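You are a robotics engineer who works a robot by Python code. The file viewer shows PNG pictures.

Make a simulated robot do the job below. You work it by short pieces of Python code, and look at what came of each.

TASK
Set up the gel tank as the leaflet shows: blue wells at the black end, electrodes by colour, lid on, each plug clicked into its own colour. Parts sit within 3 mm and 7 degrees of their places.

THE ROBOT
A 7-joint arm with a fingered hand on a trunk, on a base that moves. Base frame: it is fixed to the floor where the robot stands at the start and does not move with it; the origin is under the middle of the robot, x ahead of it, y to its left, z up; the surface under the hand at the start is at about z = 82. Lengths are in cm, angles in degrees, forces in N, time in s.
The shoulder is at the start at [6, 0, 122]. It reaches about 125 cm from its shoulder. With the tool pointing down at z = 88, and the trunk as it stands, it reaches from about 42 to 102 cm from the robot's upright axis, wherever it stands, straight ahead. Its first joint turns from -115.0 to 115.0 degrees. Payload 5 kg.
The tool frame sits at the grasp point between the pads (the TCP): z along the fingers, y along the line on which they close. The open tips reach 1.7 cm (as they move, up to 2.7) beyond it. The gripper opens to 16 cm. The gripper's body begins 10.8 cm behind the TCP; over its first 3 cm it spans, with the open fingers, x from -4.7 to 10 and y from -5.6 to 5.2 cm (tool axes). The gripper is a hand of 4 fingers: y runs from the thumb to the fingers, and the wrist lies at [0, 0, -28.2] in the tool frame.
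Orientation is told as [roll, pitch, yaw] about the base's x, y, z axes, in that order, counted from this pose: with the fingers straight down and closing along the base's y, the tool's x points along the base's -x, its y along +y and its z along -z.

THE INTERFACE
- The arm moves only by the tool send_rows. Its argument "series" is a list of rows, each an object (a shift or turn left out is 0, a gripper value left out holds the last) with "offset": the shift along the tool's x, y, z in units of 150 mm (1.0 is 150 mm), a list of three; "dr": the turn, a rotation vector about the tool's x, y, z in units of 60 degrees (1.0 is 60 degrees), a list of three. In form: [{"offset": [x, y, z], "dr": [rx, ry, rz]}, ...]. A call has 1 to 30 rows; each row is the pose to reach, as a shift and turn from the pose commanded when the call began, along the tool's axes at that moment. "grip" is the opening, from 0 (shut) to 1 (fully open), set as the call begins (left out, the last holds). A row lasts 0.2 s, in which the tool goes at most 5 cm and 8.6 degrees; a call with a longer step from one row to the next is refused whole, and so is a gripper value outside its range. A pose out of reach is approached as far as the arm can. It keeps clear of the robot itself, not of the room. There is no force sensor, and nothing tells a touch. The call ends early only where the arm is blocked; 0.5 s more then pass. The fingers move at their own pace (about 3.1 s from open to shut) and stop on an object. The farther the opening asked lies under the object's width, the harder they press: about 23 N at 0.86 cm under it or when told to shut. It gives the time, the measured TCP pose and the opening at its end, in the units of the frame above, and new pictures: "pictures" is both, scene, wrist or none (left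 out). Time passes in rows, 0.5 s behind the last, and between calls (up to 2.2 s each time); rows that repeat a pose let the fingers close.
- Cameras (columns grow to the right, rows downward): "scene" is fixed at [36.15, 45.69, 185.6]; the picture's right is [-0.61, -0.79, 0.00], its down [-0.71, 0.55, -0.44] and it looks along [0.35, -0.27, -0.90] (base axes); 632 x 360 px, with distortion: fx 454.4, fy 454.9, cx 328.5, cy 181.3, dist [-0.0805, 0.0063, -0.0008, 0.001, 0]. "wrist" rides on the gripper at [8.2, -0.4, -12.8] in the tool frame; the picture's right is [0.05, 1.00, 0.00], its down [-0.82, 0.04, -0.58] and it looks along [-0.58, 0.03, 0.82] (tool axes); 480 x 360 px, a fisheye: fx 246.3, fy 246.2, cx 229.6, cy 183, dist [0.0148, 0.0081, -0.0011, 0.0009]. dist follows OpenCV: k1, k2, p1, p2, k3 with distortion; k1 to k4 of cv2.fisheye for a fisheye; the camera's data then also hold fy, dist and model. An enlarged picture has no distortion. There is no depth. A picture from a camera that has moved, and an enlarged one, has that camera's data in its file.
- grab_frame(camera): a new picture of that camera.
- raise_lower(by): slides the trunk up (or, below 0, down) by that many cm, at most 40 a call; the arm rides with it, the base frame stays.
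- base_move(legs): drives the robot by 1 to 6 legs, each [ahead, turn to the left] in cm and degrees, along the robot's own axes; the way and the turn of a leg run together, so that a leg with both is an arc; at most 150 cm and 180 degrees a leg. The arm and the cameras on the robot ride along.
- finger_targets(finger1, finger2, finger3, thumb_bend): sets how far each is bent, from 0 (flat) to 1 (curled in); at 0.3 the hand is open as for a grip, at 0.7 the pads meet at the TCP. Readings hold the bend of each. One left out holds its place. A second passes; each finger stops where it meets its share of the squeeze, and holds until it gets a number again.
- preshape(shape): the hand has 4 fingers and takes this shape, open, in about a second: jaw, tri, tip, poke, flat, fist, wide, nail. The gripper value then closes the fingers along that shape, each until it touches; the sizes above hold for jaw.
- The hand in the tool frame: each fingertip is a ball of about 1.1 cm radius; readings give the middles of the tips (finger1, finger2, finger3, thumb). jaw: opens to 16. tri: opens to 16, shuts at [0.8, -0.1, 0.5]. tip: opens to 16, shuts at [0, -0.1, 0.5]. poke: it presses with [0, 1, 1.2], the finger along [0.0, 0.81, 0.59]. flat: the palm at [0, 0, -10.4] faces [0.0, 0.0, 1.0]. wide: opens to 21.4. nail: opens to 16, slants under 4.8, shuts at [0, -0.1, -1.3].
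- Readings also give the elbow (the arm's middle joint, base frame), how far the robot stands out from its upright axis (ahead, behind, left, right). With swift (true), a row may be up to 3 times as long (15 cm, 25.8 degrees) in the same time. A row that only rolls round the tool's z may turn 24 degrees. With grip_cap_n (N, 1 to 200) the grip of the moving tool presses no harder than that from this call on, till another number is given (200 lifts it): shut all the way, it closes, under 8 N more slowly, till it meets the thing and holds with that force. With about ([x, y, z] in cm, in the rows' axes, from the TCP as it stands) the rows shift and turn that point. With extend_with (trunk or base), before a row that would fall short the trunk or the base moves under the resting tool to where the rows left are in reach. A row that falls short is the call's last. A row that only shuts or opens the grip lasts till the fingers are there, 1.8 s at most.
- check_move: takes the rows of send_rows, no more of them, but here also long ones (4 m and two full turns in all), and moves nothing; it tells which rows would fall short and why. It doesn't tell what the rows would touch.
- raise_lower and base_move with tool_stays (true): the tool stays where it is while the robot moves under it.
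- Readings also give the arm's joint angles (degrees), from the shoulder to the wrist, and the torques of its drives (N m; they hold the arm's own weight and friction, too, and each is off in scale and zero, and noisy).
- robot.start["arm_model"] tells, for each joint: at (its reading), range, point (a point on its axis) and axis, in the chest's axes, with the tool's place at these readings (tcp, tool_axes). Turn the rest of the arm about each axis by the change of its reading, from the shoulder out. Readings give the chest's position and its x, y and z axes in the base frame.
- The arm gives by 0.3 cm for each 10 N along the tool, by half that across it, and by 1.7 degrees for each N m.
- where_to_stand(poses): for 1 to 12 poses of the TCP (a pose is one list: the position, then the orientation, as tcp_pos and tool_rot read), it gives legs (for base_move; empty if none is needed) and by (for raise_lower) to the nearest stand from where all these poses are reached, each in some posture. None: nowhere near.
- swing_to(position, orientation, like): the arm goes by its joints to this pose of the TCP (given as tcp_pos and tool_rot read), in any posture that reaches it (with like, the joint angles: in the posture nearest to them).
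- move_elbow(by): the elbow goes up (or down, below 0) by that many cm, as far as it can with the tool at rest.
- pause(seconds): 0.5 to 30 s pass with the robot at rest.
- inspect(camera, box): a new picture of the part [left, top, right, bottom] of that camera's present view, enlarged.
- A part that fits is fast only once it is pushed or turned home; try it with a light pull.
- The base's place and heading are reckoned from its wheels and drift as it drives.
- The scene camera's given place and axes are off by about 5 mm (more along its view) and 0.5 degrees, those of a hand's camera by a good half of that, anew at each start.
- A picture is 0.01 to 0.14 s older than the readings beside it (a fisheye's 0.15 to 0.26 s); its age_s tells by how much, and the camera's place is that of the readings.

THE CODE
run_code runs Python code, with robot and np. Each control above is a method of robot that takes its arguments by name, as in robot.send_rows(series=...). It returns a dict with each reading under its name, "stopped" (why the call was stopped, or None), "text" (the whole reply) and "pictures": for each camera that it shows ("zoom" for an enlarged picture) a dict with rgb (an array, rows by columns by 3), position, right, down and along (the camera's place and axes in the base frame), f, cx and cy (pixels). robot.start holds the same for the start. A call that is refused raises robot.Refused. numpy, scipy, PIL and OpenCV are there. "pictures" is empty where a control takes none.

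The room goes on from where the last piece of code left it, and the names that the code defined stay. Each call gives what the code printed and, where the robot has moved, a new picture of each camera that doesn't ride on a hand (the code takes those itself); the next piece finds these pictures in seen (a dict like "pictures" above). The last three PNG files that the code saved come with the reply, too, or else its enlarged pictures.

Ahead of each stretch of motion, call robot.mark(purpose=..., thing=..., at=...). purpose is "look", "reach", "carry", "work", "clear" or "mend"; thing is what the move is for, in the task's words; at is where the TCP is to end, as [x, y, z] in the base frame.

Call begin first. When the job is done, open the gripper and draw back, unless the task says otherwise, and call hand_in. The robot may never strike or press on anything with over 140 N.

Request:
begin()

```text
The code runs in /workdir/runs/start0.
time: 0.0
tcp_pos: [63.34, -7.78, 106.94]
tool_rot: [0.0, -0.1, 0.0]
gripper_width: 16.0
shape: jaw
bend: [0.3, 0.3, 0.3, 0.3]
fingertips: [[3.0, 8.99, 0.7], [-0.02, 8.99, 0.69], [-3.01, 9.05, 0.68], [-0.02, -9.21, 0.41]]
joint angles: [28.0, 24.9, 24.5, 114.4, -14.6, 43.6, -84.9]
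joint torques: [0.11, -34.03, 5.42, -12.2, 0.07, -0.09, -0.16]
elbow: [28.65, -9.99, 165.76]
trunk travel left (down, up): [-57.5, 41.5]
robot x, y, heading: [-0.24, -0.19, -0.0]
stands out: [69.1, 31.0, 35.0, 35.0]
chest position: [-0.12, 0.03, 121.89]
chest axes: [[1.0, 0.0, -0.0001], [0.0, 1.0, 0.0], [0.0001, 0.0, 1.0]]
at 0 s; pictures: scene
```

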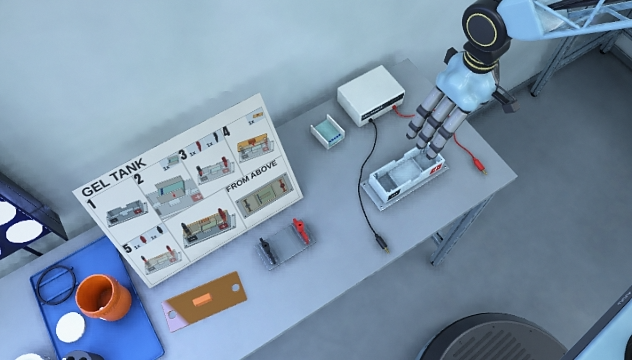

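```python
import numpy as np, cv2
from PIL import Image
print(robot.start.keys())
print(robot.start['arm_model'])
def save(p,name):
    Image.fromarray(p['rgb'].astype(np.uint8)).save(name)
r=robot.inspect(camera='scene',box=[65,85,310,290])
print(r['text']); print({k:v for k,v in r['pictures']['zoom'].items() if k!='rgb'}, r['pictures']['zoom']['rgb'].shape)
save(r['pictures']['zoom'],'leaf.png')
r=robot.inspect(camera='scene',box=[295,55,500,260])
save(r['pictures']['zoom'],'tank.png')
r=robot.grab_frame(camera='wrist')
print({k:v for k,v in r['pictures']['wrist'].items() if k!='rgb'})
save(r['pictures']['wrist'],'w.png')
```

```text
dict_keys(['stopped', 'text', 'time', 'tcp_pos', 'tool_rot', 'gripper_width', 'shape', 'bend', 'fingertips', 'joint angles', 'joint torques', 'elbow', 'trunk travel left (down, up)', 'robot x, y, heading', 'stands out', 'chest position', 'chest axes', 'pictures', 'arm_model'])
{'at': [28.04, 24.92, 24.49, 114.41, -14.59, 43.62, -84.93], 'range': [[-112.0, 112.0], [-18.0, 155.0], [-147.0, 147.0], [2.0, 147.0], [-164.0, 164.0], [-115.0, 115.0], [-172.0, 172.0]], 'point': [[5.99, 0.0, -9.99], [5.99, 0.0, 0.01], [11.56, -2.97, 13.59], [28.54, -9.98, 43.63], [41.78, -9.89, 35.84], [63.32, -7.96, 13.16], [63.32, -7.95, 6.16]], 'axis': [[0.0001, 0.0, -1.0], [0.4701, 0.8826, 0.0001], [0.3718, -0.1981, 0.907], [0.0959, 0.9799, 0.1747], [0.6872, 0.0618, -0.7238], [-0.0887, 0.9961, 0.0008], [0.0001, 0.0009, -1.0]], 'slides': [False, False, False, False, False, False, False], 'tcp': [63.32, -7.93, -15.01], 'tool_axes': [[-1.0, -0.0002, -0.0001], [-0.0002, 1.0, 0.0009], [0.0001, 0.0009, -1.0]]}
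1.69 times; it has an f, cx and cy of its own
{'position': array([ 36.15,  45.69, 185.6 ]), 'right': array([-0.6087, -0.7934,  0.    ]), 'down': array([-0.7117,  0.5461, -0.4419]), 'along': array([ 0.3506, -0.269 , -0.897 ]), 'f': 766.9, 'cx': 562.0, 'cy': 167.4, 'age_s': 0.07} (357, 632, 3)
{'position': array([ 55.31,  -8.28, 119.6 ]), 'right': array([-0.0519,  0.9987,  0.0019]), 'down': array([0.8157, 0.0413, 0.5769]), 'along': array([ 0.576 ,  0.0314, -0.8168]), 'f': 246.3, 'cx': 229.6, 'cy': 183.0, 'fy': 246.2, 'dist': array([ 0.0148,  0.0081, -0.0011,  0.0009]), 'model': 'fisheye', 'age_s': 0.217}
at 0 s; pictures: leaf.png, tank.png, w.png
```

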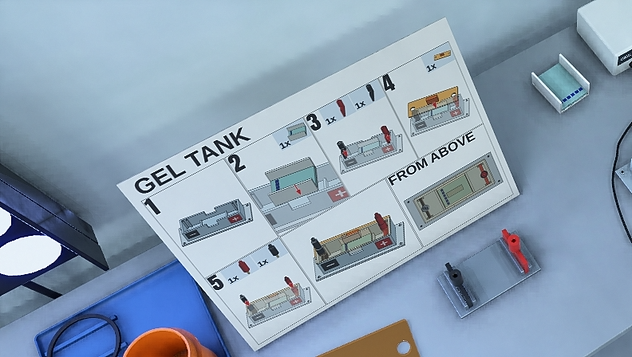

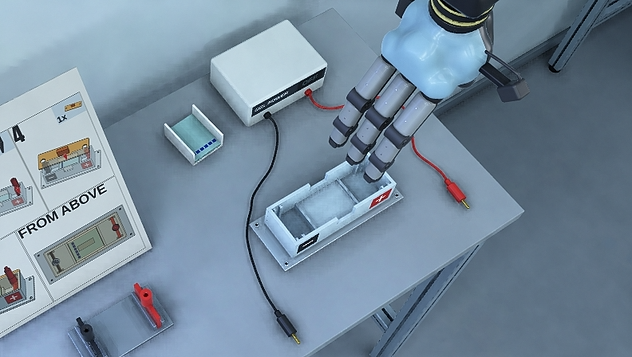

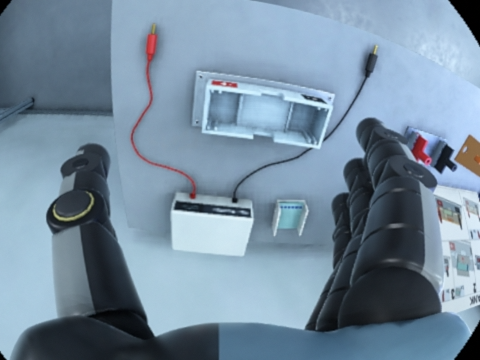

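```python
def zoom(cam,box,name=None):
    r=robot.inspect(camera=cam,box=box)
    p=r['pictures']['zoom']
    if name: save(p,name)
    return p
Z={}
Z['l1']=zoom('scene',[85,165,205,235],'a.png')
Z['l2']=zoom('scene',[175,110,295,185],'b.png')
Z['l3']=zoom('scene',[115,200,250,280],'c.png')
```

```text
at 0 s; pictures: a.png, b.png, c.png
```

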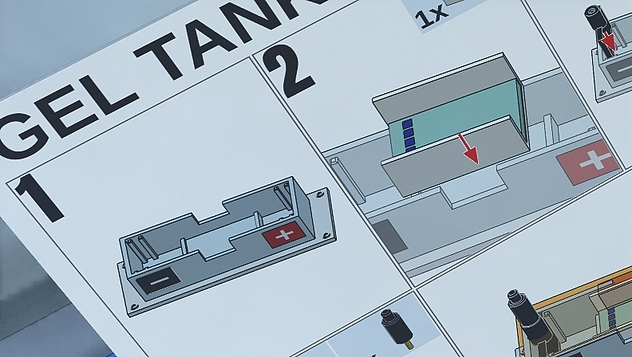

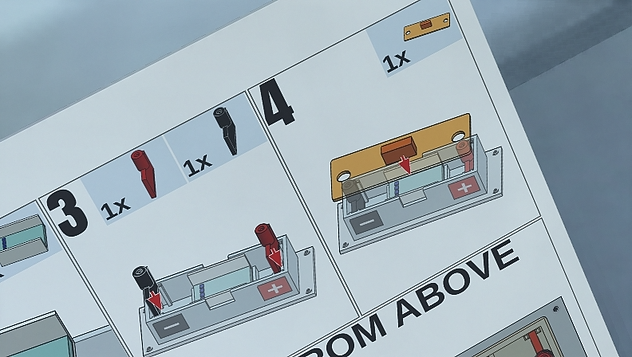

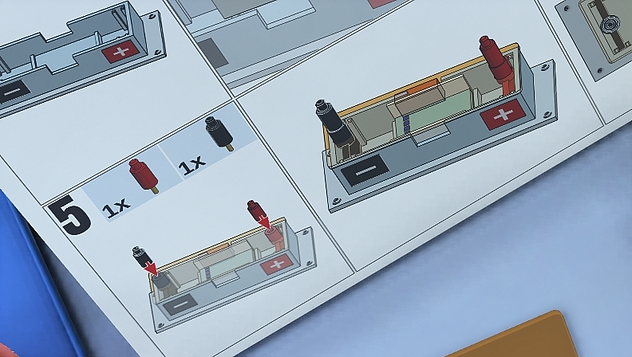

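```python
Z['l4']=zoom('scene',[215,160,305,230],'a.png')
Z['el']=zoom('scene',[235,210,335,275],'b.png')
Z['lid']=zoom('scene',[150,262,260,340],'c.png')
```

```text
at 0 s; pictures: a.png, b.png, c.png
```

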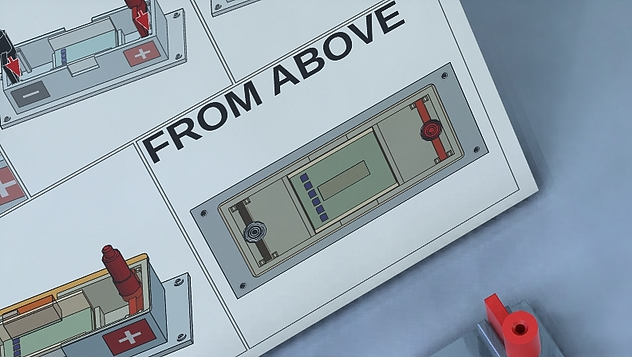

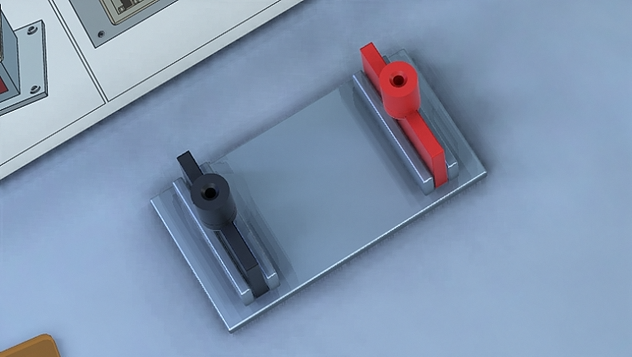

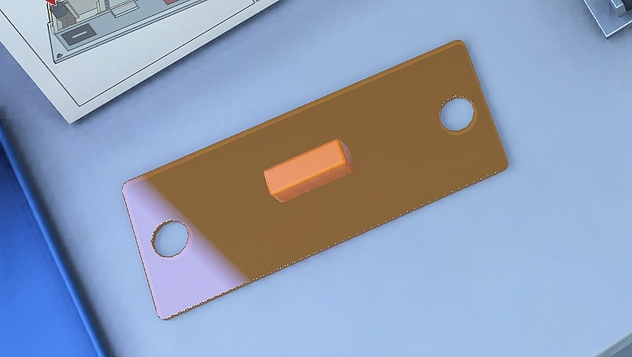

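```python
Z['tank']=zoom('scene',[350,140,460,215],'a.png')
Z['gel']=zoom('scene',[295,108,365,155],'b.png')
Z['plugb']=zoom('scene',[355,220,415,260],'c.png')
```

```text
at 0 s; pictures: a.png, b.png, c.png
```

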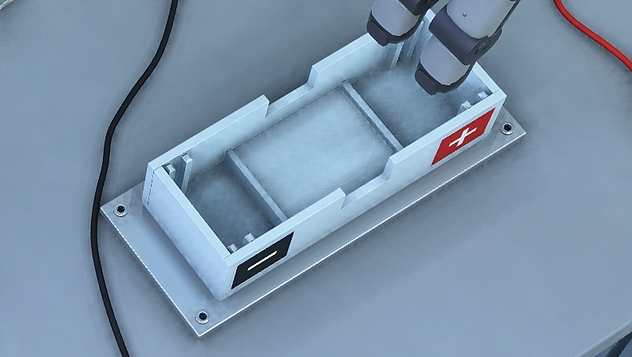

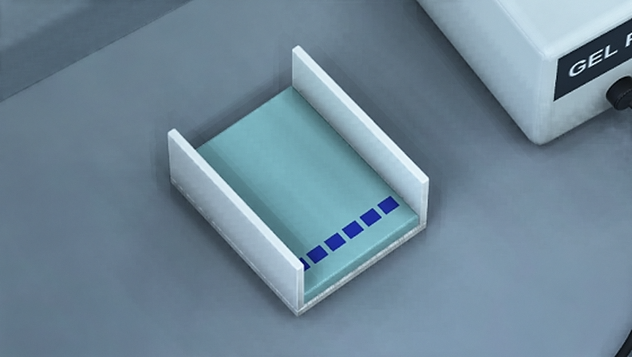

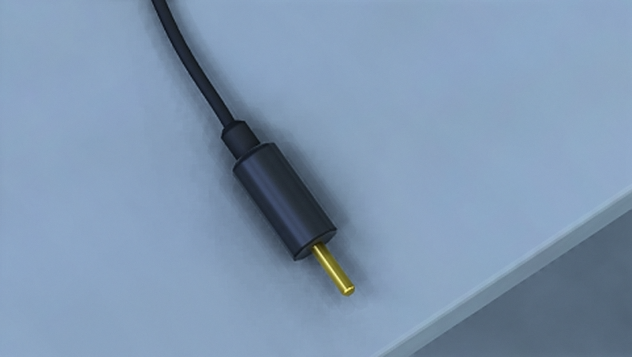

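```python
Z['wtank']=zoom('wrist',[185,55,345,165],'a.png')
Z['wgel']=zoom('wrist',[255,185,325,245],'b.png')
Z['wred']=zoom('wrist',[110,10,190,80],'c.png')
for k in ['wtank','wgel','wred']:
    print(k,{a:v for a,v in Z[k].items() if a!='rgb'},Z[k]['rgb'].shape)
print({a:v for a,v in robot.start['pictures']['scene'].items() if a!='rgb'})
```

```text
wtank {'position': array([ 55.31,  -8.28, 119.6 ]), 'right': array([-0.0519,  0.9987,  0.0019]), 'down': array([0.8157, 0.0413, 0.5769]), 'along': array([ 0.576 ,  0.0314, -0.8168]), 'f': 633.9, 'cx': 126.9, 'cy': 458.9, 'age_s': 0.217} (480, 480, 3)
wgel {'position': array([ 55.31,  -8.28, 119.6 ]), 'right': array([-0.0519,  0.9987,  0.0019]), 'down': array([0.8157, 0.0413, 0.5769]), 'along': array([ 0.576 ,  0.0314, -0.8168]), 'f': 1536.5, 'cx': -159.4, 'cy': 25.9, 'age_s': 0.217} (480, 480, 3)
wred {'position': array([ 55.31,  -8.28, 119.6 ]), 'right': array([-0.0519,  0.9987,  0.0019]), 'down': array([0.8157, 0.0413, 0.5769]), 'along': array([ 0.576 ,  0.0314, -0.8168]), 'f': 1011.0, 'cx': 648.4, 'cy': 931.6, 'age_s': 0.217} (480, 480, 3)
{'position': array([ 36.15,  45.69, 185.6 ]), 'right': array([-0.6087, -0.7934,  0.    ]), 'down': array([-0.7117,  0.5461, -0.4419]), 'along': array([ 0.3506, -0.269 , -0.897 ]), 'f': 454.4, 'cx': 328.5, 'cy': 181.3, 'fy': 454.9, 'dist': array([-0.0805,  0.0063, -0.0008,  0.001 ,  0.    ]), 'model': 'radial', 'age_s': 0.07}
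at 0 s; pictures: a.png, b.png, c.png
```

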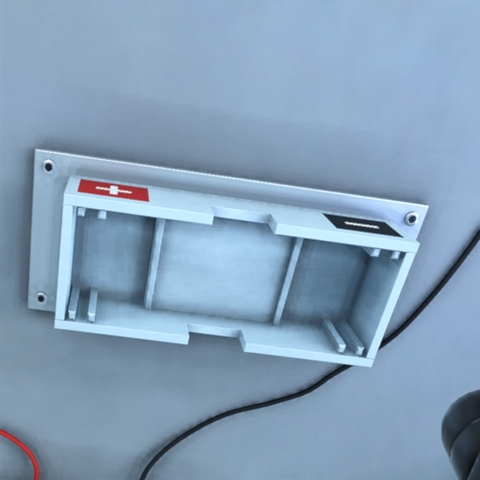

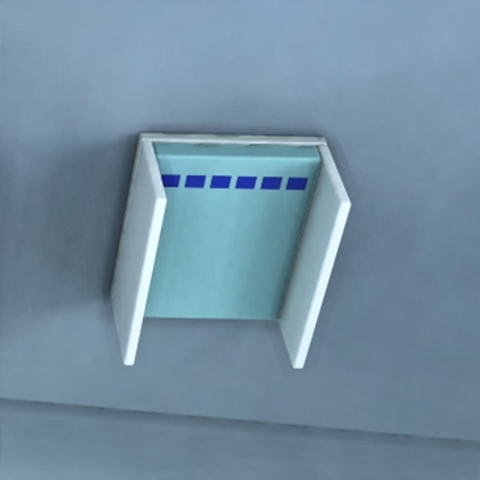

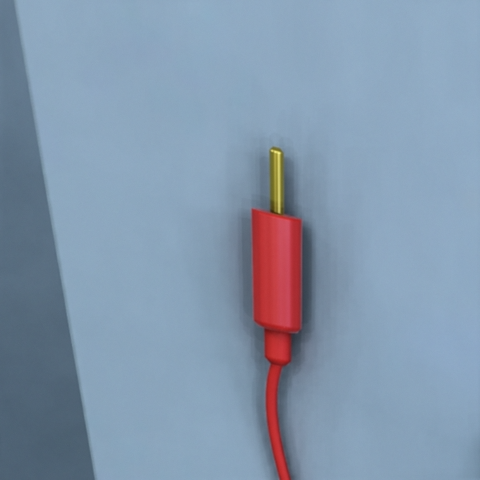

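```python
def ray(p,u,v):
    if 'dist' in p:
        K=np.array([[p['f'],0,p['cx']],[0,p['fy'],p['cy']],[0,0,1]])
        pt=np.array([[[u,v]]],float)
        if p['model']=='fisheye': x,y=cv2.fisheye.undistortPoints(pt,K,np.array(p['dist']))[0,0]
        else: x,y=cv2.undistortPoints(pt,K,np.array(p['dist']))[0,0]
    else:
        x=(u-p['cx'])/p['f']; y=(v-p['cy'])/p['f']
    d=p['along']+x*p['right']+y*p['down']
    return np.array(p['position'],float),d/np.linalg.norm(d)
def onz(p,u,v,z):
    o,d=ray(p,u,v); return o+d*(z-o[2])/d[2]
def tri(*obs):
    A=np.zeros((3,3));b=np.zeros(3);rs=[]
    for p,u,v in obs:
        o,d=ray(p,u,v);M=np.eye(3)-np.outer(d,d);A+=M;b+=M@o;rs.append((o,M))
    X=np.linalg.solve(A,b)
    return X,max(np.linalg.norm(M@(X-o)) for o,M in rs)
def proj(p,X):
    X=np.atleast_2d(X)-p['position']
    c=np.stack([X@p['right'],X@p['down'],X@p['along']],1)
    if 'dist' in p:
        K=np.array([[p['f'],0,p['cx']],[0,p['fy'],p['cy']],[0,0,1]])
        if p['model']=='fisheye': return cv2.fisheye.projectPoints(c[None],np.zeros(3),np.zeros(3),K,np.array(p['dist']))[0][0]
        return cv2.projectPoints(c,np.zeros(3),np.zeros(3),K,np.array(p['dist']))[0][:,0]
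    return np.stack([p['cx']+p['f']*c[:,0]/c[:,2],p['cy']+p['f']*c[:,1]/c[:,2]],1)
np.set_printoptions(precision=2,suppress=True)
S,W=Z['tank'],Z['wtank']
for n,a,b in [('screw near black',(202,317),(412,218)),('screw near red',(507,128),(48,166)),('base near black',(200,337),(429,205)),('base near red',(527,132),(35,149)),
  ('top near black',(224,262),(421,242)),('top far black',(147,164),(372,366)),('top near red',(506,95),(64,193)),('top far red',(430,9),(54,328))]:
    print(n,*tri((S,*a),(W,*b)))
S,W=Z['gel'],Z['wgel']
for n,a,b in [('L near top',(302,267),(347,203)),('L far top',(171,131),(299,367)),('R near top',(427,179),(161,198)),('R far top',(296,47),(128,364)),('bot near L',(299,316),(326,138)),('bot near R',(426,227),(140,133))]:
    print(n,*tri((S,*a),(W,*b)))
```

```text
screw near black [63.61  8.5  82.08] 0.4854988699893352
screw near red [ 62.13 -12.28  81.33] 0.432888022967218
base near black [62.86  9.28 81.97] 0.5076572733067246
base near red [ 61.31 -13.    81.25] 0.4427615330364701
top near black [63.86  7.31 86.65] 0.3126958815800385
top far black [70.68  6.73 86.72] 0.5160345960037482
top near red [ 62.42 -10.99  86.11] 0.43396267940287114
top far red [ 68.82 -11.27  87.02] 0.8218522387569241
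L near top [84.77  8.63 85.02] 0.5384231147001682
L far top [91.88  8.83 85.  ] 0.5485246986721785
R near top [84.9   3.07 85.02] 0.5040082592880402
R far top [91.97  3.26 85.06] 0.5437688870279787
bot near L [84.76  8.8  81.95] 0.5587520255414066
bot near R [84.95  2.98 81.83] 0.5587336762617909
at 0 s; pictures: none, as the robot has not moved
```

```python
Z['ps']=zoom('scene',[300,58,420,155],'a.png')
Z['wps']=zoom('wrist',[160,170,320,270],'b.png')
Z['hand']=zoom('scene',[390,40,530,180],'c.png')
P0=robot.start['pictures']['scene']
for n,uv,z in [('el black',(266,243),87),('el red',(298,223),87),('lid',(202,300),83),('leaf foot R',(303,197),82),('leaf foot L',(150,288),82),('table corner',(517,176),82),('table edge',(245,357),82),('plug b',(381,241),82.7),('plug r',(478,164),82.7)]:
    print(n,onz(P0,*uv,z))
```

```text
el black [70.94 36.92 87.  ]
el red [70.45 28.28 87.  ]
lid [69.96 55.74 83.  ]
leaf foot R [77.06 22.34 82.  ]
leaf foot L [79.97 64.21 82.  ]
table corner [ 48.13 -25.02  82.  ]
table edge [54.05 54.76 82.  ]
plug b [56.24 14.55 82.7 ]
plug r [ 56.73 -18.96  82.7 ]
at 0 s; pictures: a.png, b.png, c.png
```

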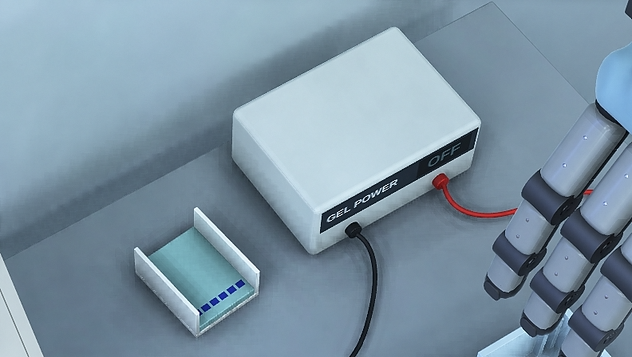

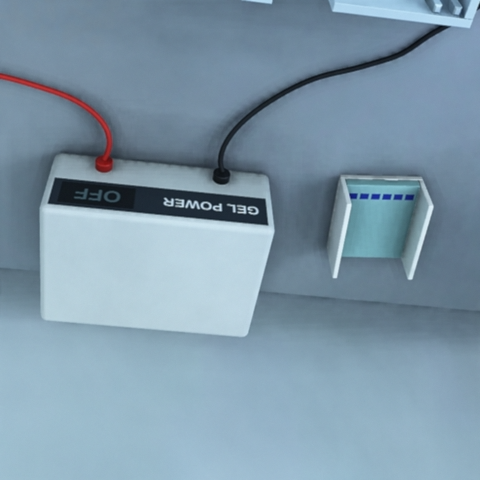

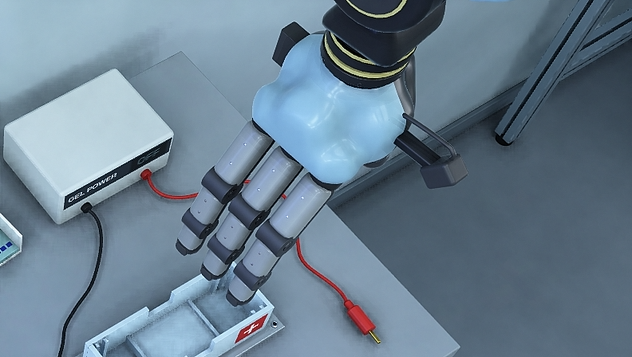

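```python
S,W=Z['ps'],Z['wps']
for n,a,b in [('front L top',(319,208),(274,229)),('front R top',(481,120),(41,206)),('back L top',(233,111),(247,337)),('front L bot',(313,255),(268,176))]:
    print(n,*tri((S,*a),(W,*b)))
def big(p,name,box=None,k=3,grid=True,pts=None,step=20):
    im=p['rgb'].astype(np.uint8)
    if box is None: box=[0,0,im.shape[1],im.shape[0]]
    l,t,r_,b=[int(x) for x in box]
    l=max(l,0);t=max(t,0);r_=min(r_,im.shape[1]);b=min(b,im.shape[0])
    c=cv2.resize(im[t:b,l:r_],None,fx=k,fy=k,interpolation=cv2.INTER_CUBIC).copy()
    if grid:
        for x in range((l//step+1)*step,r_,step):
            X=int(round((x-l+.5)*k-.5)); cv2.line(c,(X,0),(X,7),(255,255,0),1); cv2.putText(c,str(x),(X-12,19),0,.38,(255,255,0),1)
            for y in range((t//step+1)*step,b,step):
                Y=int(round((y-t+.5)*k-.5)); cv2.circle(c,(X,Y),1,(255,255,0),-1)
        for y in range((t//step+1)*step,b,step):
            Y=int(round((y-t+.5)*k-.5)); cv2.line(c,(0,Y),(7,Y),(255,255,0),1); cv2.putText(c,str(y),(9,Y+4),0,.38,(255,255,0),1)
    if pts is not None:
        for u,v in pts:
            cv2.drawMarker(c,(int(round((u-l+.5)*k-.5)),int(round((v-t+.5)*k-.5))),(255,0,255),cv2.MARKER_CROSS,9,1)
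    Image.fromarray(c).save(name)
Z['wtL']=zoom('wrist',[190,68,270,148]); Z['wtR']=zoom('wrist',[260,76,340,156])
big(Z['wtL'],'a.png',k=2); big(Z['wtR'],'b.png',k=2); big(Z['tank'],'c.png',[90,0,540,357],k=2.5)
```

```text
front L top [84.83 -2.26 88.04] 0.33805337101502564
front R top [ 83.62 -16.63  88.03] 0.39744425728353067
back L top [95.42 -2.92 87.96] 0.5084610751806462
front L bot [84.88 -2.13 82.42] 0.5456399668644444
at 0 s; pictures: a.png, b.png, c.png
```

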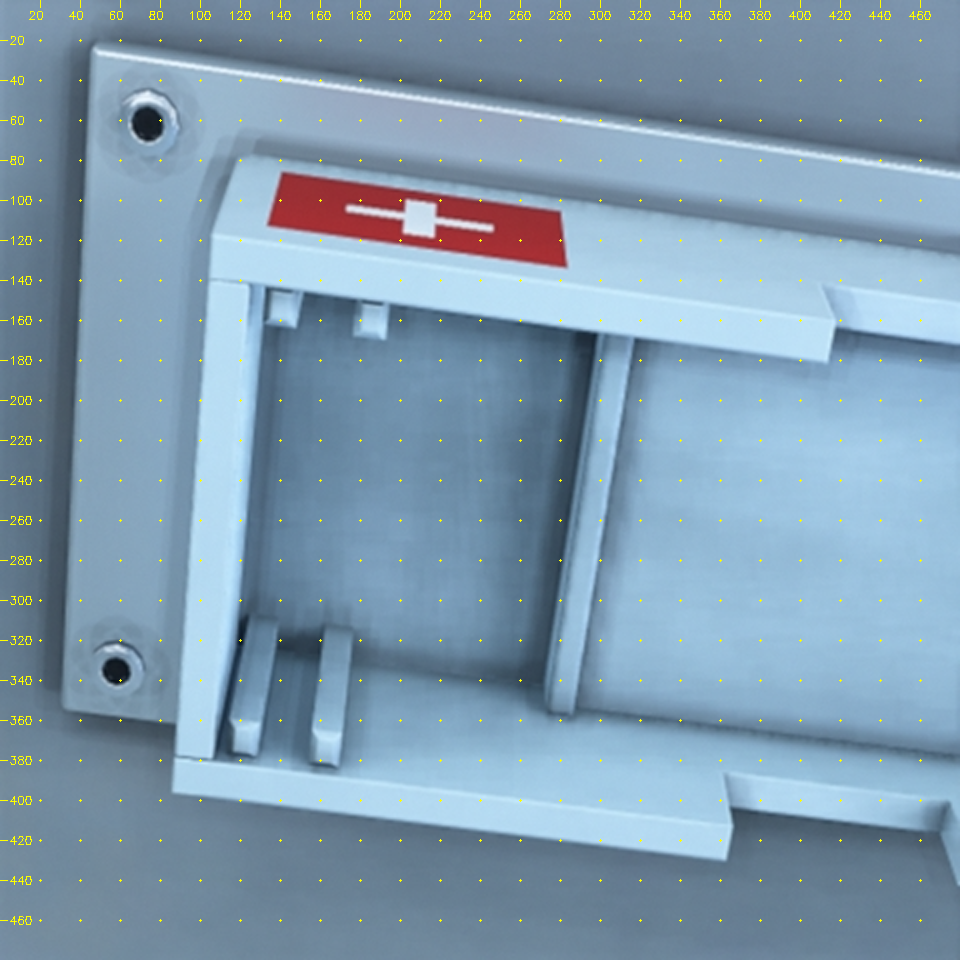

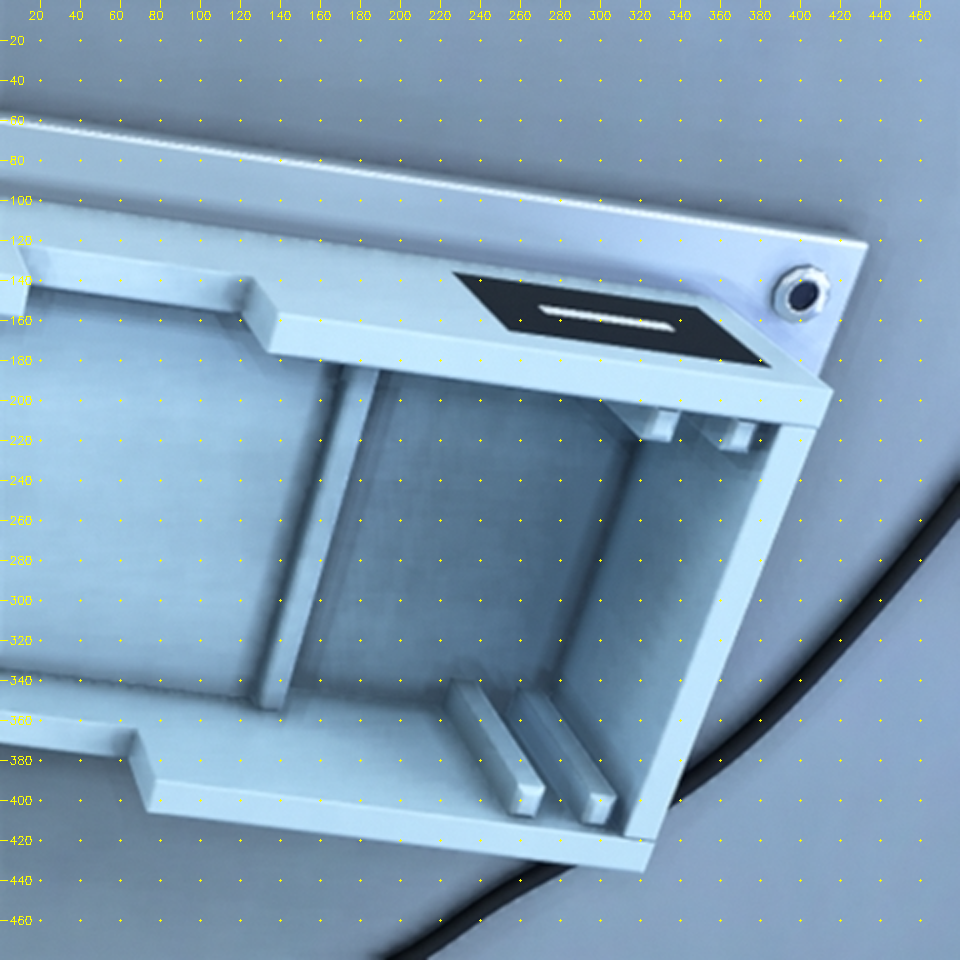

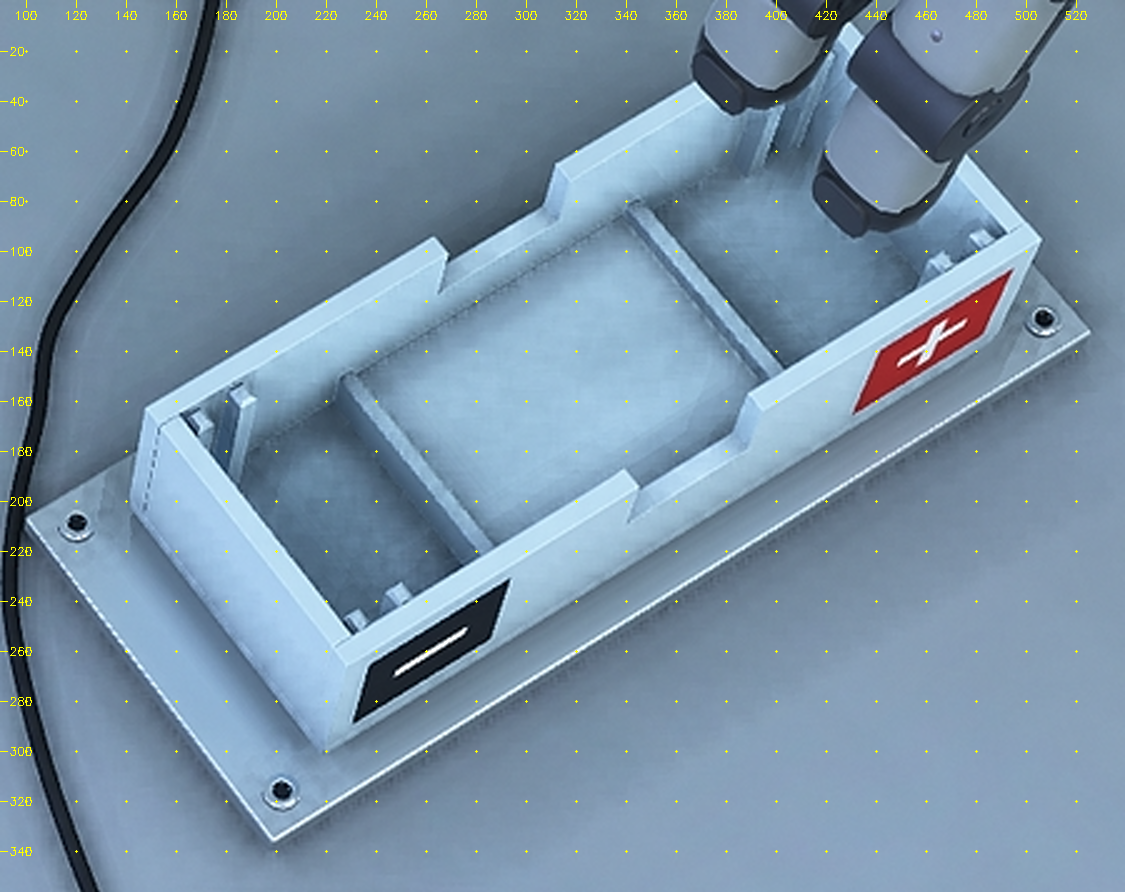

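```python
from scipy.optimize import least_squares
from scipy.spatial.transform import Rotation as Rot
R0=np.diag([-1.,1,-1])
def Rrpy(rpy): return Rot.from_euler('xyz',rpy,degrees=True).as_matrix()@R0
def rpyR(R): return Rot.from_matrix(R@R0.T).as_euler('xyz',degrees=True)
PAR={}  # name:[value,prior,sigma]
def par(n,v,s=None): PAR[n]=[float(v),float(v),s]
for c,sp,sr in [('S',.6,.5),('W',.3,.3)]:
    for i in range(3): par(f'{c}t{i}',0,sp*(1.5 if i==2 else 1)); par(f'{c}r{i}',0,sr)
VIEWS={}
def addview(v,sp=.08,sr=.08):
    VIEWS[v]=1
    for i in range(3): par(f'{v}t{i}',0,sp); par(f'{v}r{i}',0,sr)
def axes(p):
    A=np.stack([p['right'],p['down'],p['along']],1); U,_,Vt=np.linalg.svd(A); return U@Vt
def cam(p,view,q=None):
    q=q or {k:v[0] for k,v in PAR.items()}
    c='S' if view=='S' else 'W'
    A=axes(p); o=p['position']+A@np.array([q[f'{c}t{i}'] for i in range(3)])
    A=A@Rot.from_rotvec(np.radians([q[f'{c}r{i}'] for i in range(3)])).as_matrix()
    if view in VIEWS:
        o=o+np.array([q[f'{view}t{i}'] for i in range(3)])
        A=Rot.from_rotvec(np.radians([q[f'{view}r{i}'] for i in range(3)])).as_matrix()@A
    d=dict(p); d.update(position=o,right=A[:,0],down=A[:,1],along=A[:,2]); return d
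def Q(): return {k:v[0] for k,v in PAR.items()}
def loc(o,a,b,h,q=None):
    q=q or Q(); t=np.radians(q[o+'yaw'])
    return np.array([q[o+'x']-a*np.sin(t)+b*np.cos(t),q[o+'y']+a*np.cos(t)+b*np.sin(t),q['z0']+h])
def toloc(o,X,q=None):
    q=q or Q(); t=np.radians(q[o+'yaw']); d=np.asarray(X)-[q[o+'x'],q[o+'y'],q['z0']]
    return np.array([-d[0]*np.sin(t)+d[1]*np.cos(t),d[0]*np.cos(t)+d[1]*np.sin(t),d[2]])
OBS=[]
def ob(key,view,o,expr,uv,k=1,off=(0,0),s=1.0):
    u=(uv[0]+.5)/k-.5+off[0]; v=(uv[1]+.5)/k-.5+off[1]
    OBS.append((key,view,o,compile(expr,'e','eval'),np.array([u,v]),s,expr))
def solve(show=True,thr=2.0):
    names=list(PAR)
    def res(x):
        q=dict(zip(names,x)); cs={}; out=[]
        for key,view,o,e,uv,s,_ in OBS:
            if key not in cs: cs[key]=cam(Z[key],view,q)
            L=eval(e,{},q); X=loc(o,*L,q) if o else np.array(L)
            out+=list((proj(cs[key],X)[0]-uv)/s)
        out+=[(q[n]-PAR[n][1])/(PAR[n][2] or 30) for n in names]
        return np.array(out)
    r=least_squares(res,[PAR[n][0] for n in names],loss='soft_l1',f_scale=2)
    C=np.linalg.inv(r.jac.T@r.jac)
    global SD
    SD=dict(zip(names,np.sqrt(np.diag(C))))
    for n,v in zip(names,r.x): PAR[n][0]=v
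    e=r.fun[:2*len(OBS)].reshape(-1,2)
    print('rms',np.sqrt((e**2).mean()).round(2))
    for o_,ee in zip(OBS,e):
        if np.linalg.norm(ee)>thr: print('  ',o_[0],o_[2],o_[6],ee)
    if show: print(' '.join(f'{n}={PAR[n][0]:.2f}({SD[n]:.2f})' for n in names if not (n[0]=='v' and n[1].isdigit())))
for n,v in dict(Tx=66.5,Ty=-2,Tyaw=-4,La=9.2,Lb=3.5,H=4.8,t=.4,n=1.5,Hn=3.5,Ba=11.2,Bb=4.8,sa=10.4,sb=4,hs=.5,ra=3.7,rw=.3,hr=2,hb=.3,Gx=88.4,Gy=5.9,Gyaw=1,Ga=2.9,Gb=3.5,Gh=3.1,gt=.3).items(): par(n,v)
par('z0',82,.5)
addview('v0')
k=dict(k=2)
for e,uv in [('-Ba,-Bb,hb',(94,44)),('-Ba,Bb,hb',(63,708)),('-sa,-sb,hs',(147,123)),('-sa,sb,hs',(116,670)),('-La,-Lb,H',(211,235)),('-La,Lb,H',(172,792)),('-La+t,-Lb+t,H',(249,284)),('-La+t,Lb-t,H',(213,758)),
 ('-n,-Lb,H',(836,319)),('-n,-Lb+t,H',(828,362)),('-n,-Lb,Hn',(820,284)),('-n,Lb-t,H',(733,825)),('-n,Lb,H',(727,860)),('-n,Lb-t,Hn',(724,772)),('n,Lb-t,Hn',(947,802)),('-ra-rw,Lb-t,hr',(551,712)),('-ra,Lb-t,hr',(574,714))]: ob('wtL','v0','T',e,uv,**k)
for e,uv in [('Ba,-Bb,hb',(868,243)),('sa,-sb,hs',(803,297)),('La,-Lb,H',(833,391)),('La,Lb,H',(644,872)),('La-t,-Lb+t,H',(783,424)),('La-t,Lb-t,H',(623,836)),('n,-Lb,H',(277,310)),('n,-Lb+t,H',(270,352)),('n,-Lb,Hn',(251,276)),('n,Lb-t,H',(157,779)),('n,Lb,H',(149,812)),('n,Lb-t,Hn',(136,729)),('ra,Lb-t,hr',(261,709)),('ra+rw,Lb-t,hr',(284,711))]: ob('wtR','v0','T',e,uv,**k)
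k=dict(k=2.5,off=(90,0))
for e,uv in [('Ba,-Bb,hb',(274,840)),('-Ba,-Bb,hb',(1091,331)),('Ba,Bb,hb',(26,520)),('sa,-sb,hs',(282,790)),('sa,sb,hs',(77,523)),('-sa,-sb,hs',(1044,318)),('La,-Lb,H',(347,666)),('La,Lb,H',(146,408)),('-La,-Lb,H',(1041,239)),('La-t,Lb-t,H',(177,416)),
 ('n,-Lb,H',(639,487)),('n,-Lb+t,H',(626,470)),('-n,-Lb,H',(761,411)),('-n,-Lb+t,H',(749,394)),('n,Lb,H',(436,237)),('n,Lb-t,H',(448,253)),('-n,Lb,H',(556,165)),('-n,Lb-t,H',(567,180)),('n,-Lb,Hn',(632,524)),('-n,-Lb,Hn',(750,449)),('n,Lb-t,Hn',(443,293)),('-n,Lb-t,Hn',(558,220)),('ra,Lb-t,hr',(353,372)),('-ra,Lb-t,hr',(629,207))]: ob('tank','S','T',e,uv,**k)
Z['gel']=zoom('scene',[300,110,360,152]); Z['wgel']=zoom('wrist',[262,190,320,244])
big(Z['gel'],'a.png',[120,0,520,357],k=2.5); big(Z['wgel'],'b.png',k=2)
solve()
```

```text
rms 0.73
   wtR T ra+rw,Lb-t,hr [-2.31  0.24]
   tank T n,-Lb,Hn [-2.36 -0.14]
St0=-0.10(0.48) Sr0=0.25(0.23) St1=-0.42(0.47) Sr1=-0.08(0.21) St2=-0.06(0.84) Sr2=0.13(0.25) Wt0=0.04(0.29) Wr0=0.04(0.18) Wt1=-0.10(0.29) Wr1=-0.00(0.19) Wt2=-0.02(0.42) Wr2=-0.13(0.22) Tx=66.73(0.39) Ty=-2.19(0.30) Tyaw=-4.52(0.26) La=9.02(0.10) Lb=3.49(0.04) H=5.09(0.79) t=0.50(0.01) n=1.60(0.02) Hn=3.36(0.80) Ba=10.98(0.12) Bb=4.47(0.05) sa=10.22(0.11) sb=3.69(0.04) hs=0.68(0.82) ra=3.70(0.05) rw=0.34(0.04) hr=2.00(0.81) hb=0.43(0.82) Gx=88.40(30.00) Gy=5.90(30.00) Gyaw=1.00(30.00) Ga=2.90(30.00) Gb=3.50(30.00) Gh=3.10(30.00) gt=0.30(30.00) z0=82.00(0.50)
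at 0 s; pictures: a.png, b.png
```

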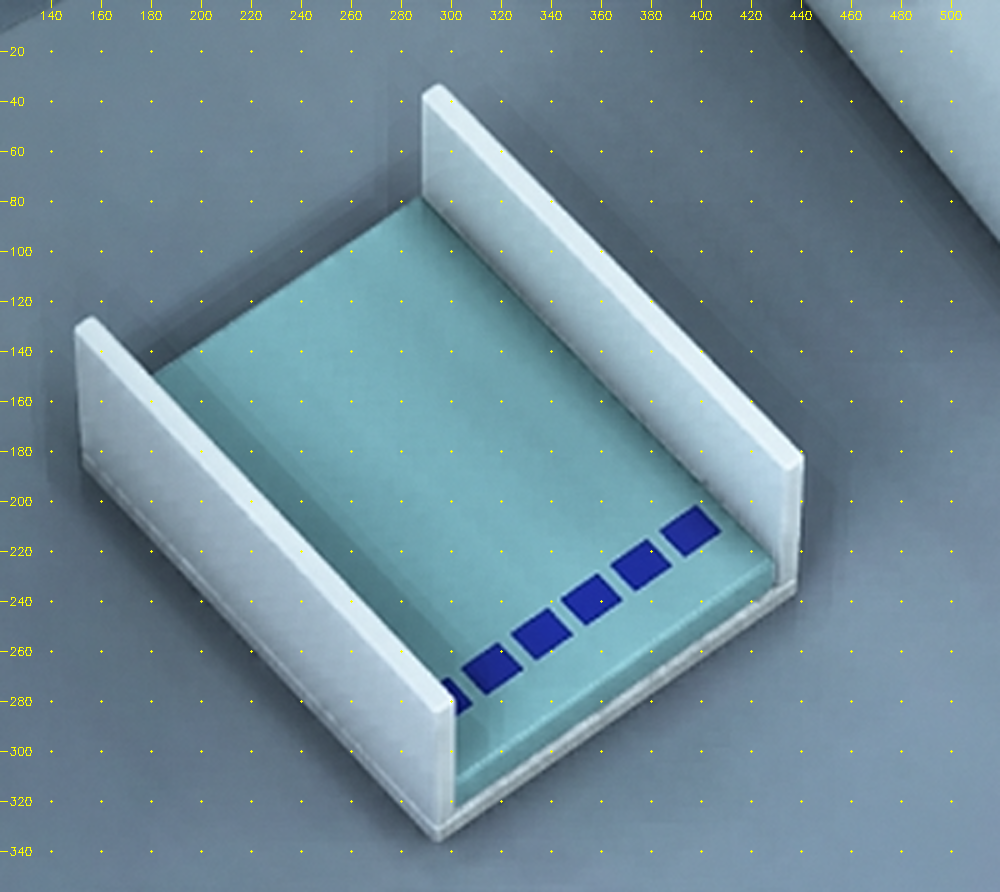

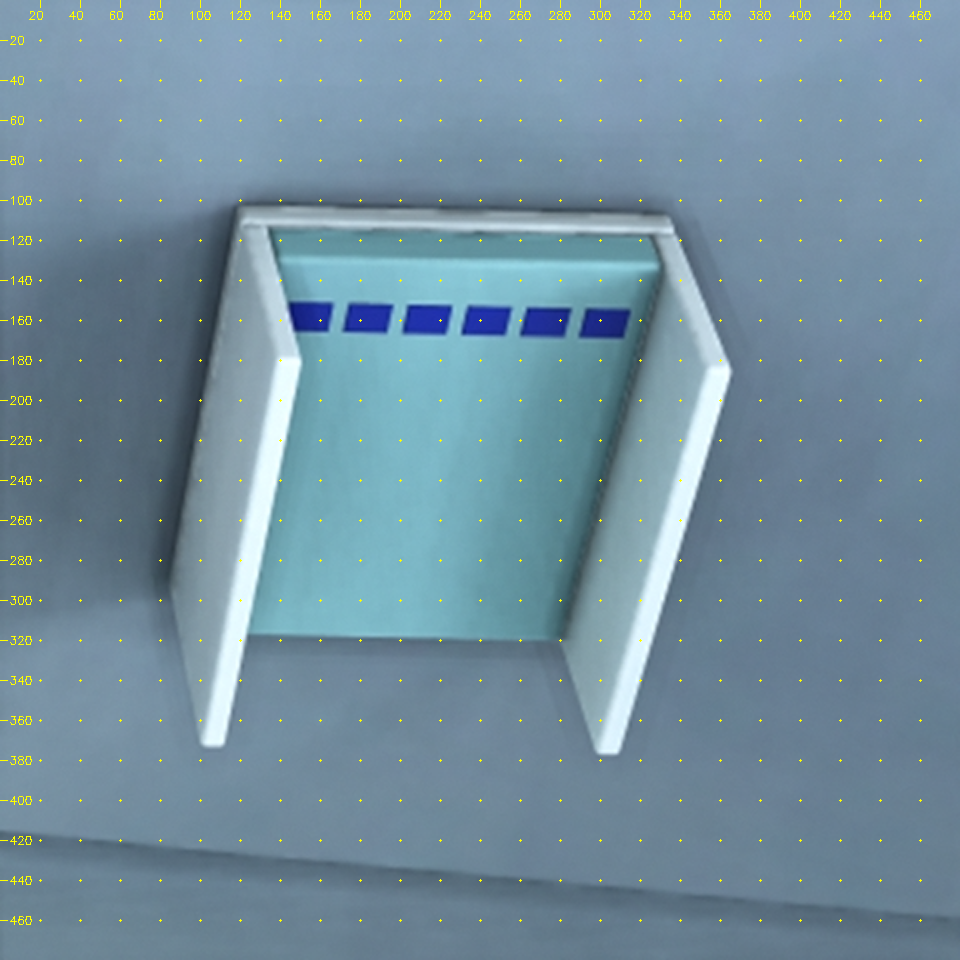

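```python
k=dict(k=2.5,off=(120,0))
for e,uv in [('Ga,-Gb,Gh',(437,714)),('Ga-gt,-Gb,Gh',(455,700)),('Ga,Gb,Gh',(74,326)),('Ga-gt,Gb,Gh',(92,315)),('-Ga,-Gb,Gh',(805,458)),('-Ga+gt,-Gb,Gh',(787,472)),('-Ga,Gb,Gh',(440,83)),('-Ga+gt,Gb,Gh',(422,95)),('Ga,-Gb,0',(438,843)),('-Ga,-Gb,0',(797,593))]: ob('gel','S','G',e,uv,**k)
k=dict(k=2)
for e,uv in [('Ga,-Gb,Gh',(732,367)),('Ga-gt,-Gb,Gh',(708,366)),('Ga,Gb,Gh',(618,754)),('Ga-gt,Gb,Gh',(595,753)),('-Ga,-Gb,Gh',(279,357)),('-Ga+gt,-Gb,Gh',(302,358)),('-Ga,Gb,Gh',(200,745)),('-Ga+gt,Gb,Gh',(223,746)),('Ga,-Gb,0',(670,216)),('-Ga,-Gb,0',(240,206))]: ob('wgel','v0','G',e,uv,**k)
solve()
def rows_between(P0_,R0_,way,vmax=4.0,wmax=7.5):
    pass
q=Q()
print(robot.where_to_stand(poses=[[88.4,5.9,85,0,0,0],[66.7,-2.2,87,0,0,-94.5],[70.5,37,87,0,0,0],[70,55.7,84,0,0,-94]])['text'])
r=robot.check_move(series=[{'offset':[-25/15,13.7/15,22/15]}]); print(r['text'])
import inspect as I
print([m for m in dir(robot) if not m.startswith('_')])
```

```text
rms 0.64
   wtL T n,Lb-t,Hn [ 1.97 -0.33]
   wtR T ra+rw,Lb-t,hr [-2.3  0.2]
   tank T n,-Lb,Hn [-2.36 -0.13]
St0=-0.17(0.44) Sr0=0.27(0.19) St1=-0.38(0.42) Sr1=-0.03(0.19) St2=0.02(0.77) Sr2=0.08(0.24) Wt0=0.02(0.29) Wr0=0.02(0.14) Wt1=-0.10(0.27) Wr1=0.01(0.18) Wt2=-0.05(0.35) Wr2=-0.12(0.22) Tx=66.72(0.35) Ty=-2.20(0.30) Tyaw=-4.51(0.26) La=9.01(0.08) Lb=3.49(0.03) H=5.13(0.09) t=0.50(0.01) n=1.60(0.02) Hn=3.41(0.09) Ba=10.97(0.09) Bb=4.47(0.04) sa=10.21(0.09) sb=3.69(0.03) hs=0.74(0.08) ra=3.69(0.04) rw=0.34(0.04) hr=2.05(0.08) hb=0.49(0.08) Gx=88.83(0.45) Gy=5.85(0.34) Gyaw=1.29(0.27) Ga=2.92(0.03) Gb=3.60(0.03) Gh=3.07(0.04) gt=0.30(0.01) z0=82.00(0.40)
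legs: [[0.0, 45.0], [10.61, 0.0], [0.0, -45.0]]
by: 0.0
every row is in reach
fingertips at the last pose, as now bent (base frame): [[85.3, 14.8, 84.3], [88.3, 14.8, 84.3], [91.3, 14.8, 84.3], [88.3, -3.4, 84.6]]
['Refused', 'start']
at 0 s; pictures: scene
```

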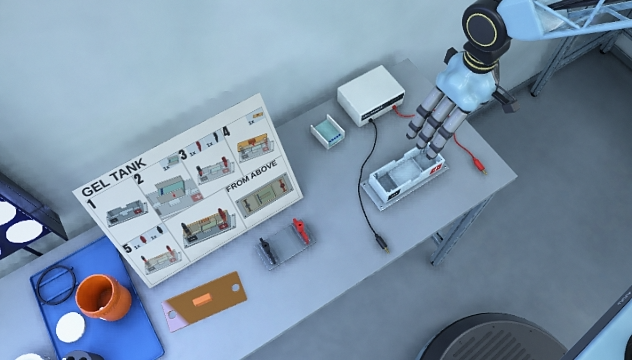

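```python
for p in [[88.8,5.9,85,0,0,0],[66.7,-2.2,87,0,0,-94.5],[70.5,37,87,0,0,0],[70.5,28,87,0,0,0],[70,55.7,84,0,0,-94],[70,55.7,84,0,0,86],[70,55.7,84,0,0,0],[57,14.5,83,0,45,0],[57,14.5,83,0,-45,0],[57,-19,83,0,45,0],[66,6,92,0,-45,0],[66,6,92,0,45,0]]:
    print(p,robot.where_to_stand(poses=[p])['text'].replace('\n',' '))
AM=robot.start['arm_model']
def fk(j,chest=np.array([0,0,122.])):
    T=np.eye(4); pts=[]
    for i in range(7):
        ax=np.array(AM['axis'][i]);ax=ax/np.linalg.norm(ax);pt=np.array(AM['point'][i])
        pts.append(T[:3,:3]@pt+T[:3,3]+chest)
        Ri=Rot.from_rotvec(ax*np.radians(j[i]-AM['at'][i])).as_matrix()
        Ti=np.eye(4);Ti[:3,:3]=Ri;Ti[:3,3]=pt-Ri@pt;T=T@Ti
    return T[:3,:3]@np.array(AM['tcp'])+T[:3,3]+chest, T[:3,:3]@np.array(AM['tool_axes']).T, np.array(pts)
print(Rrpy([0,45,0]))
```

```text
[88.8, 5.9, 85, 0, 0, 0] legs: [[7.5, 0.0]] by: 0.0
[66.7, -2.2, 87, 0, 0, -94.5] legs: [] by: 0.0
[70.5, 37, 87, 0, 0, 0] legs: [] by: 0.0
[70.5, 28, 87, 0, 0, 0] legs: [] by: 0.0
[70, 55.7, 84, 0, 0, -94] legs: [[0.0, 45.0], [10.61, 0.0], [0.0, -45.0]] by: 0.0
[70, 55.7, 84, 0, 0, 86] legs: [[0.0, 45.0], [10.61, 0.0], [0.0, -45.0]] by: 0.0
[70, 55.7, 84, 0, 0, 0] legs: [[0.0, 45.0], [10.61, 0.0], [0.0, -45.0]] by: 0.0
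[57, 14.5, 83, 0, 45, 0] legs: [] by: 0.0
[57, 14.5, 83, 0, -45, 0] legs: [] by: 0.0
[57, -19, 83, 0, 45, 0] legs: [] by: 0.0
[66, 6, 92, 0, -45, 0] legs: [] by: 0.0
[66, 6, 92, 0, 45, 0] legs: [[7.5, 0.0]] by: 0.0
[[-0.71  0.   -0.71]
 [ 0.    1.    0.  ]
 [ 0.71  0.   -0.71]]
at 0 s; pictures: scene
```

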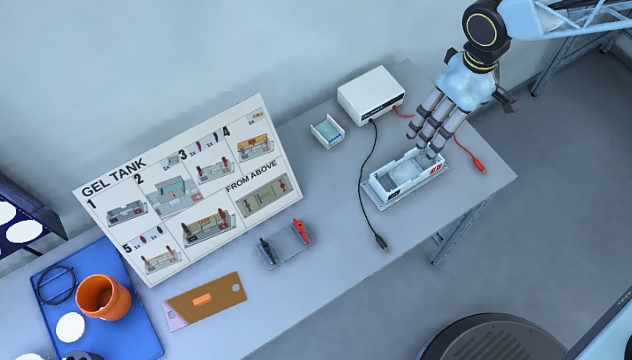

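```python
from scipy.spatial.transform import Slerp
from scipy.interpolate import PchipInterpolator
Pc=np.array([63.33,-7.88,106.95]); Rc=Rrpy([0,0,0]); LOG=[]; last=robot.start
def plan(way,v=3.6,w=6.5,nmin=3,P=None,R=None):
    """way: list of (pos,R); smooth path through them with eased speed"""
    P=Pc if P is None else P; R=Rc if R is None else R
    ps=[P]+[np.array(a,float) for a,b in way]; Rs=[R]+[b for a,b in way]
    d=[max(np.linalg.norm(ps[i+1]-ps[i])/v,np.degrees(Rot.from_matrix(Rs[i].T@Rs[i+1]).magnitude())/w,1e-3) for i in range(len(way))]
    s=np.r_[0,np.cumsum(d)]
    fp=PchipInterpolator(s,np.array(ps)) if len(ps)>2 else (lambda t: np.array([np.interp(t,s,np.array(ps)[:,i]) for i in range(3)]).T)
    fr=Slerp(s,Rot.from_matrix(Rs))
    n=max(nmin,int(np.ceil(s[-1]))+2)
    while True:
        vel=np.minimum(1,np.minimum((np.arange(n)+.6)/2.2,(n-np.arange(n)-.6)/2.6)); t=np.cumsum(vel)/vel.sum()*s[-1]; t[-1]=s[-1]; t=np.minimum(t,s[-1])
        pp=fp(t); rr=fr(t).as_matrix()
        a=np.linalg.norm(np.diff(np.vstack([P,pp]),axis=0),axis=1).max()
        r2=np.concatenate([R[None],rr]); b=max(np.degrees(Rot.from_matrix(r2[i].T@r2[i+1]).magnitude()) for i in range(n))
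        if a<=min(4.9,v*1.25) and b<=min(8.4,w*1.25): break
        n+=1
    return list(zip(pp,rr))
def torows(poses):
    return [{'offset':(Rc.T@(p-Pc)/15).tolist(),'dr':(np.degrees(Rot.from_matrix(Rc.T@R).as_rotvec())/60).tolist()} for p,R in poses]
def show(r):
    print('t',r['time'],'stopped',r['stopped'],'tcp',r['tcp_pos'],'rot',r['tool_rot'],'w',r['gripper_width'])
    print('  cmd',Pc,rpyR(Rc),'tips',r['fingertips'],'bend',r['bend'])
    print('  j',r['joint angles'],'tq',r['joint torques'],'chest',r['chest position'])
def send(poses,check=True,**kw):
    global Pc,Rc,last
    assert len(poses)<=30,len(poses)
    rows=torows(poses)
    if check:
        c=robot.check_move(series=rows)['text']
        if not c.startswith('every row is in reach'): print(c); raise RuntimeError('not in reach')
    r=robot.send_rows(series=rows,**kw); last=r
    Pc,Rc=np.array(poses[-1][0],float),poses[-1][1]
    LOG.append((Pc.copy(),Rc.copy(),r)); show(r)
    if r['stopped']: print(r['text'])
    return r
def go(way,v=3.6,w=6.5,nmin=3,**kw): return send(plan(way,v,w,nmin),**kw)
def hold(n=1,**kw): return send([(Pc,Rc)]*n,check=False,**kw)
def wrist(name=None):
    p=robot.grab_frame(camera='wrist')['pictures']['wrist']
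    if name: big(p,name,k=2,step=40)
    return p
robot.mark(purpose='reach',thing='gel tray',at=[88.8,5.85,91.0])
r=robot.preshape(shape='tip'); show(r)
Rg=Rrpy([0,0,1.3])
r=go([([78,0.5,101.5],Rrpy([0,0,.7])),([88.8,5.85,91.0],Rg)],grip=0.5)
Z['w1']=wrist('a.png'); print(Z['w1']['position'])
Z['s1']=zoom('scene',[270,40,420,160],'b.png')
```

```text
t 0.9 stopped None tcp [63.34, -7.78, 106.94] rot [0.1, -0.1, 0.0] w 16.0
  cmd [ 63.33  -7.88 106.95] [0. 0. 0.] tips [[3.02, 11.79, -0.95], [-0.02, 8.99, 0.69], [-3.02, 11.78, -0.85], [0.01, -9.24, 0.46]] bend [0.06, 0.3, 0.06, 0.25]
  j [28.1, 24.9, 24.5, 114.4, -14.6, 43.6, -84.9] tq [0.1, -33.43, 5.26, -12.4, 0.02, -0.18, -0.13] chest [-0.12, 0.03, 121.89]
t 3.9 stopped None tcp [88.83, 5.97, 91.08] rot [-0.2, 0.2, 1.3] w 8.0
  cmd [88.8   5.85 91.  ] [0.  0.  1.3] tips [[3.0, 12.41, -1.45], [0.01, 4.95, 0.65], [-3.03, 12.46, -1.56], [-0.02, -5.33, 0.46]] bend [0.01, 0.5, 0.01, 0.5]
  j [6.6, 59.4, 19.6, 71.3, -21.4, 53.0, -74.4] tq [1.03, -55.21, 6.79, -13.19, 0.05, -0.14, -0.16] chest [-0.13, 0.04, 121.89]
[ 80.71   5.45 103.85]
at 4 s; pictures: scene, a.png, b.png
```

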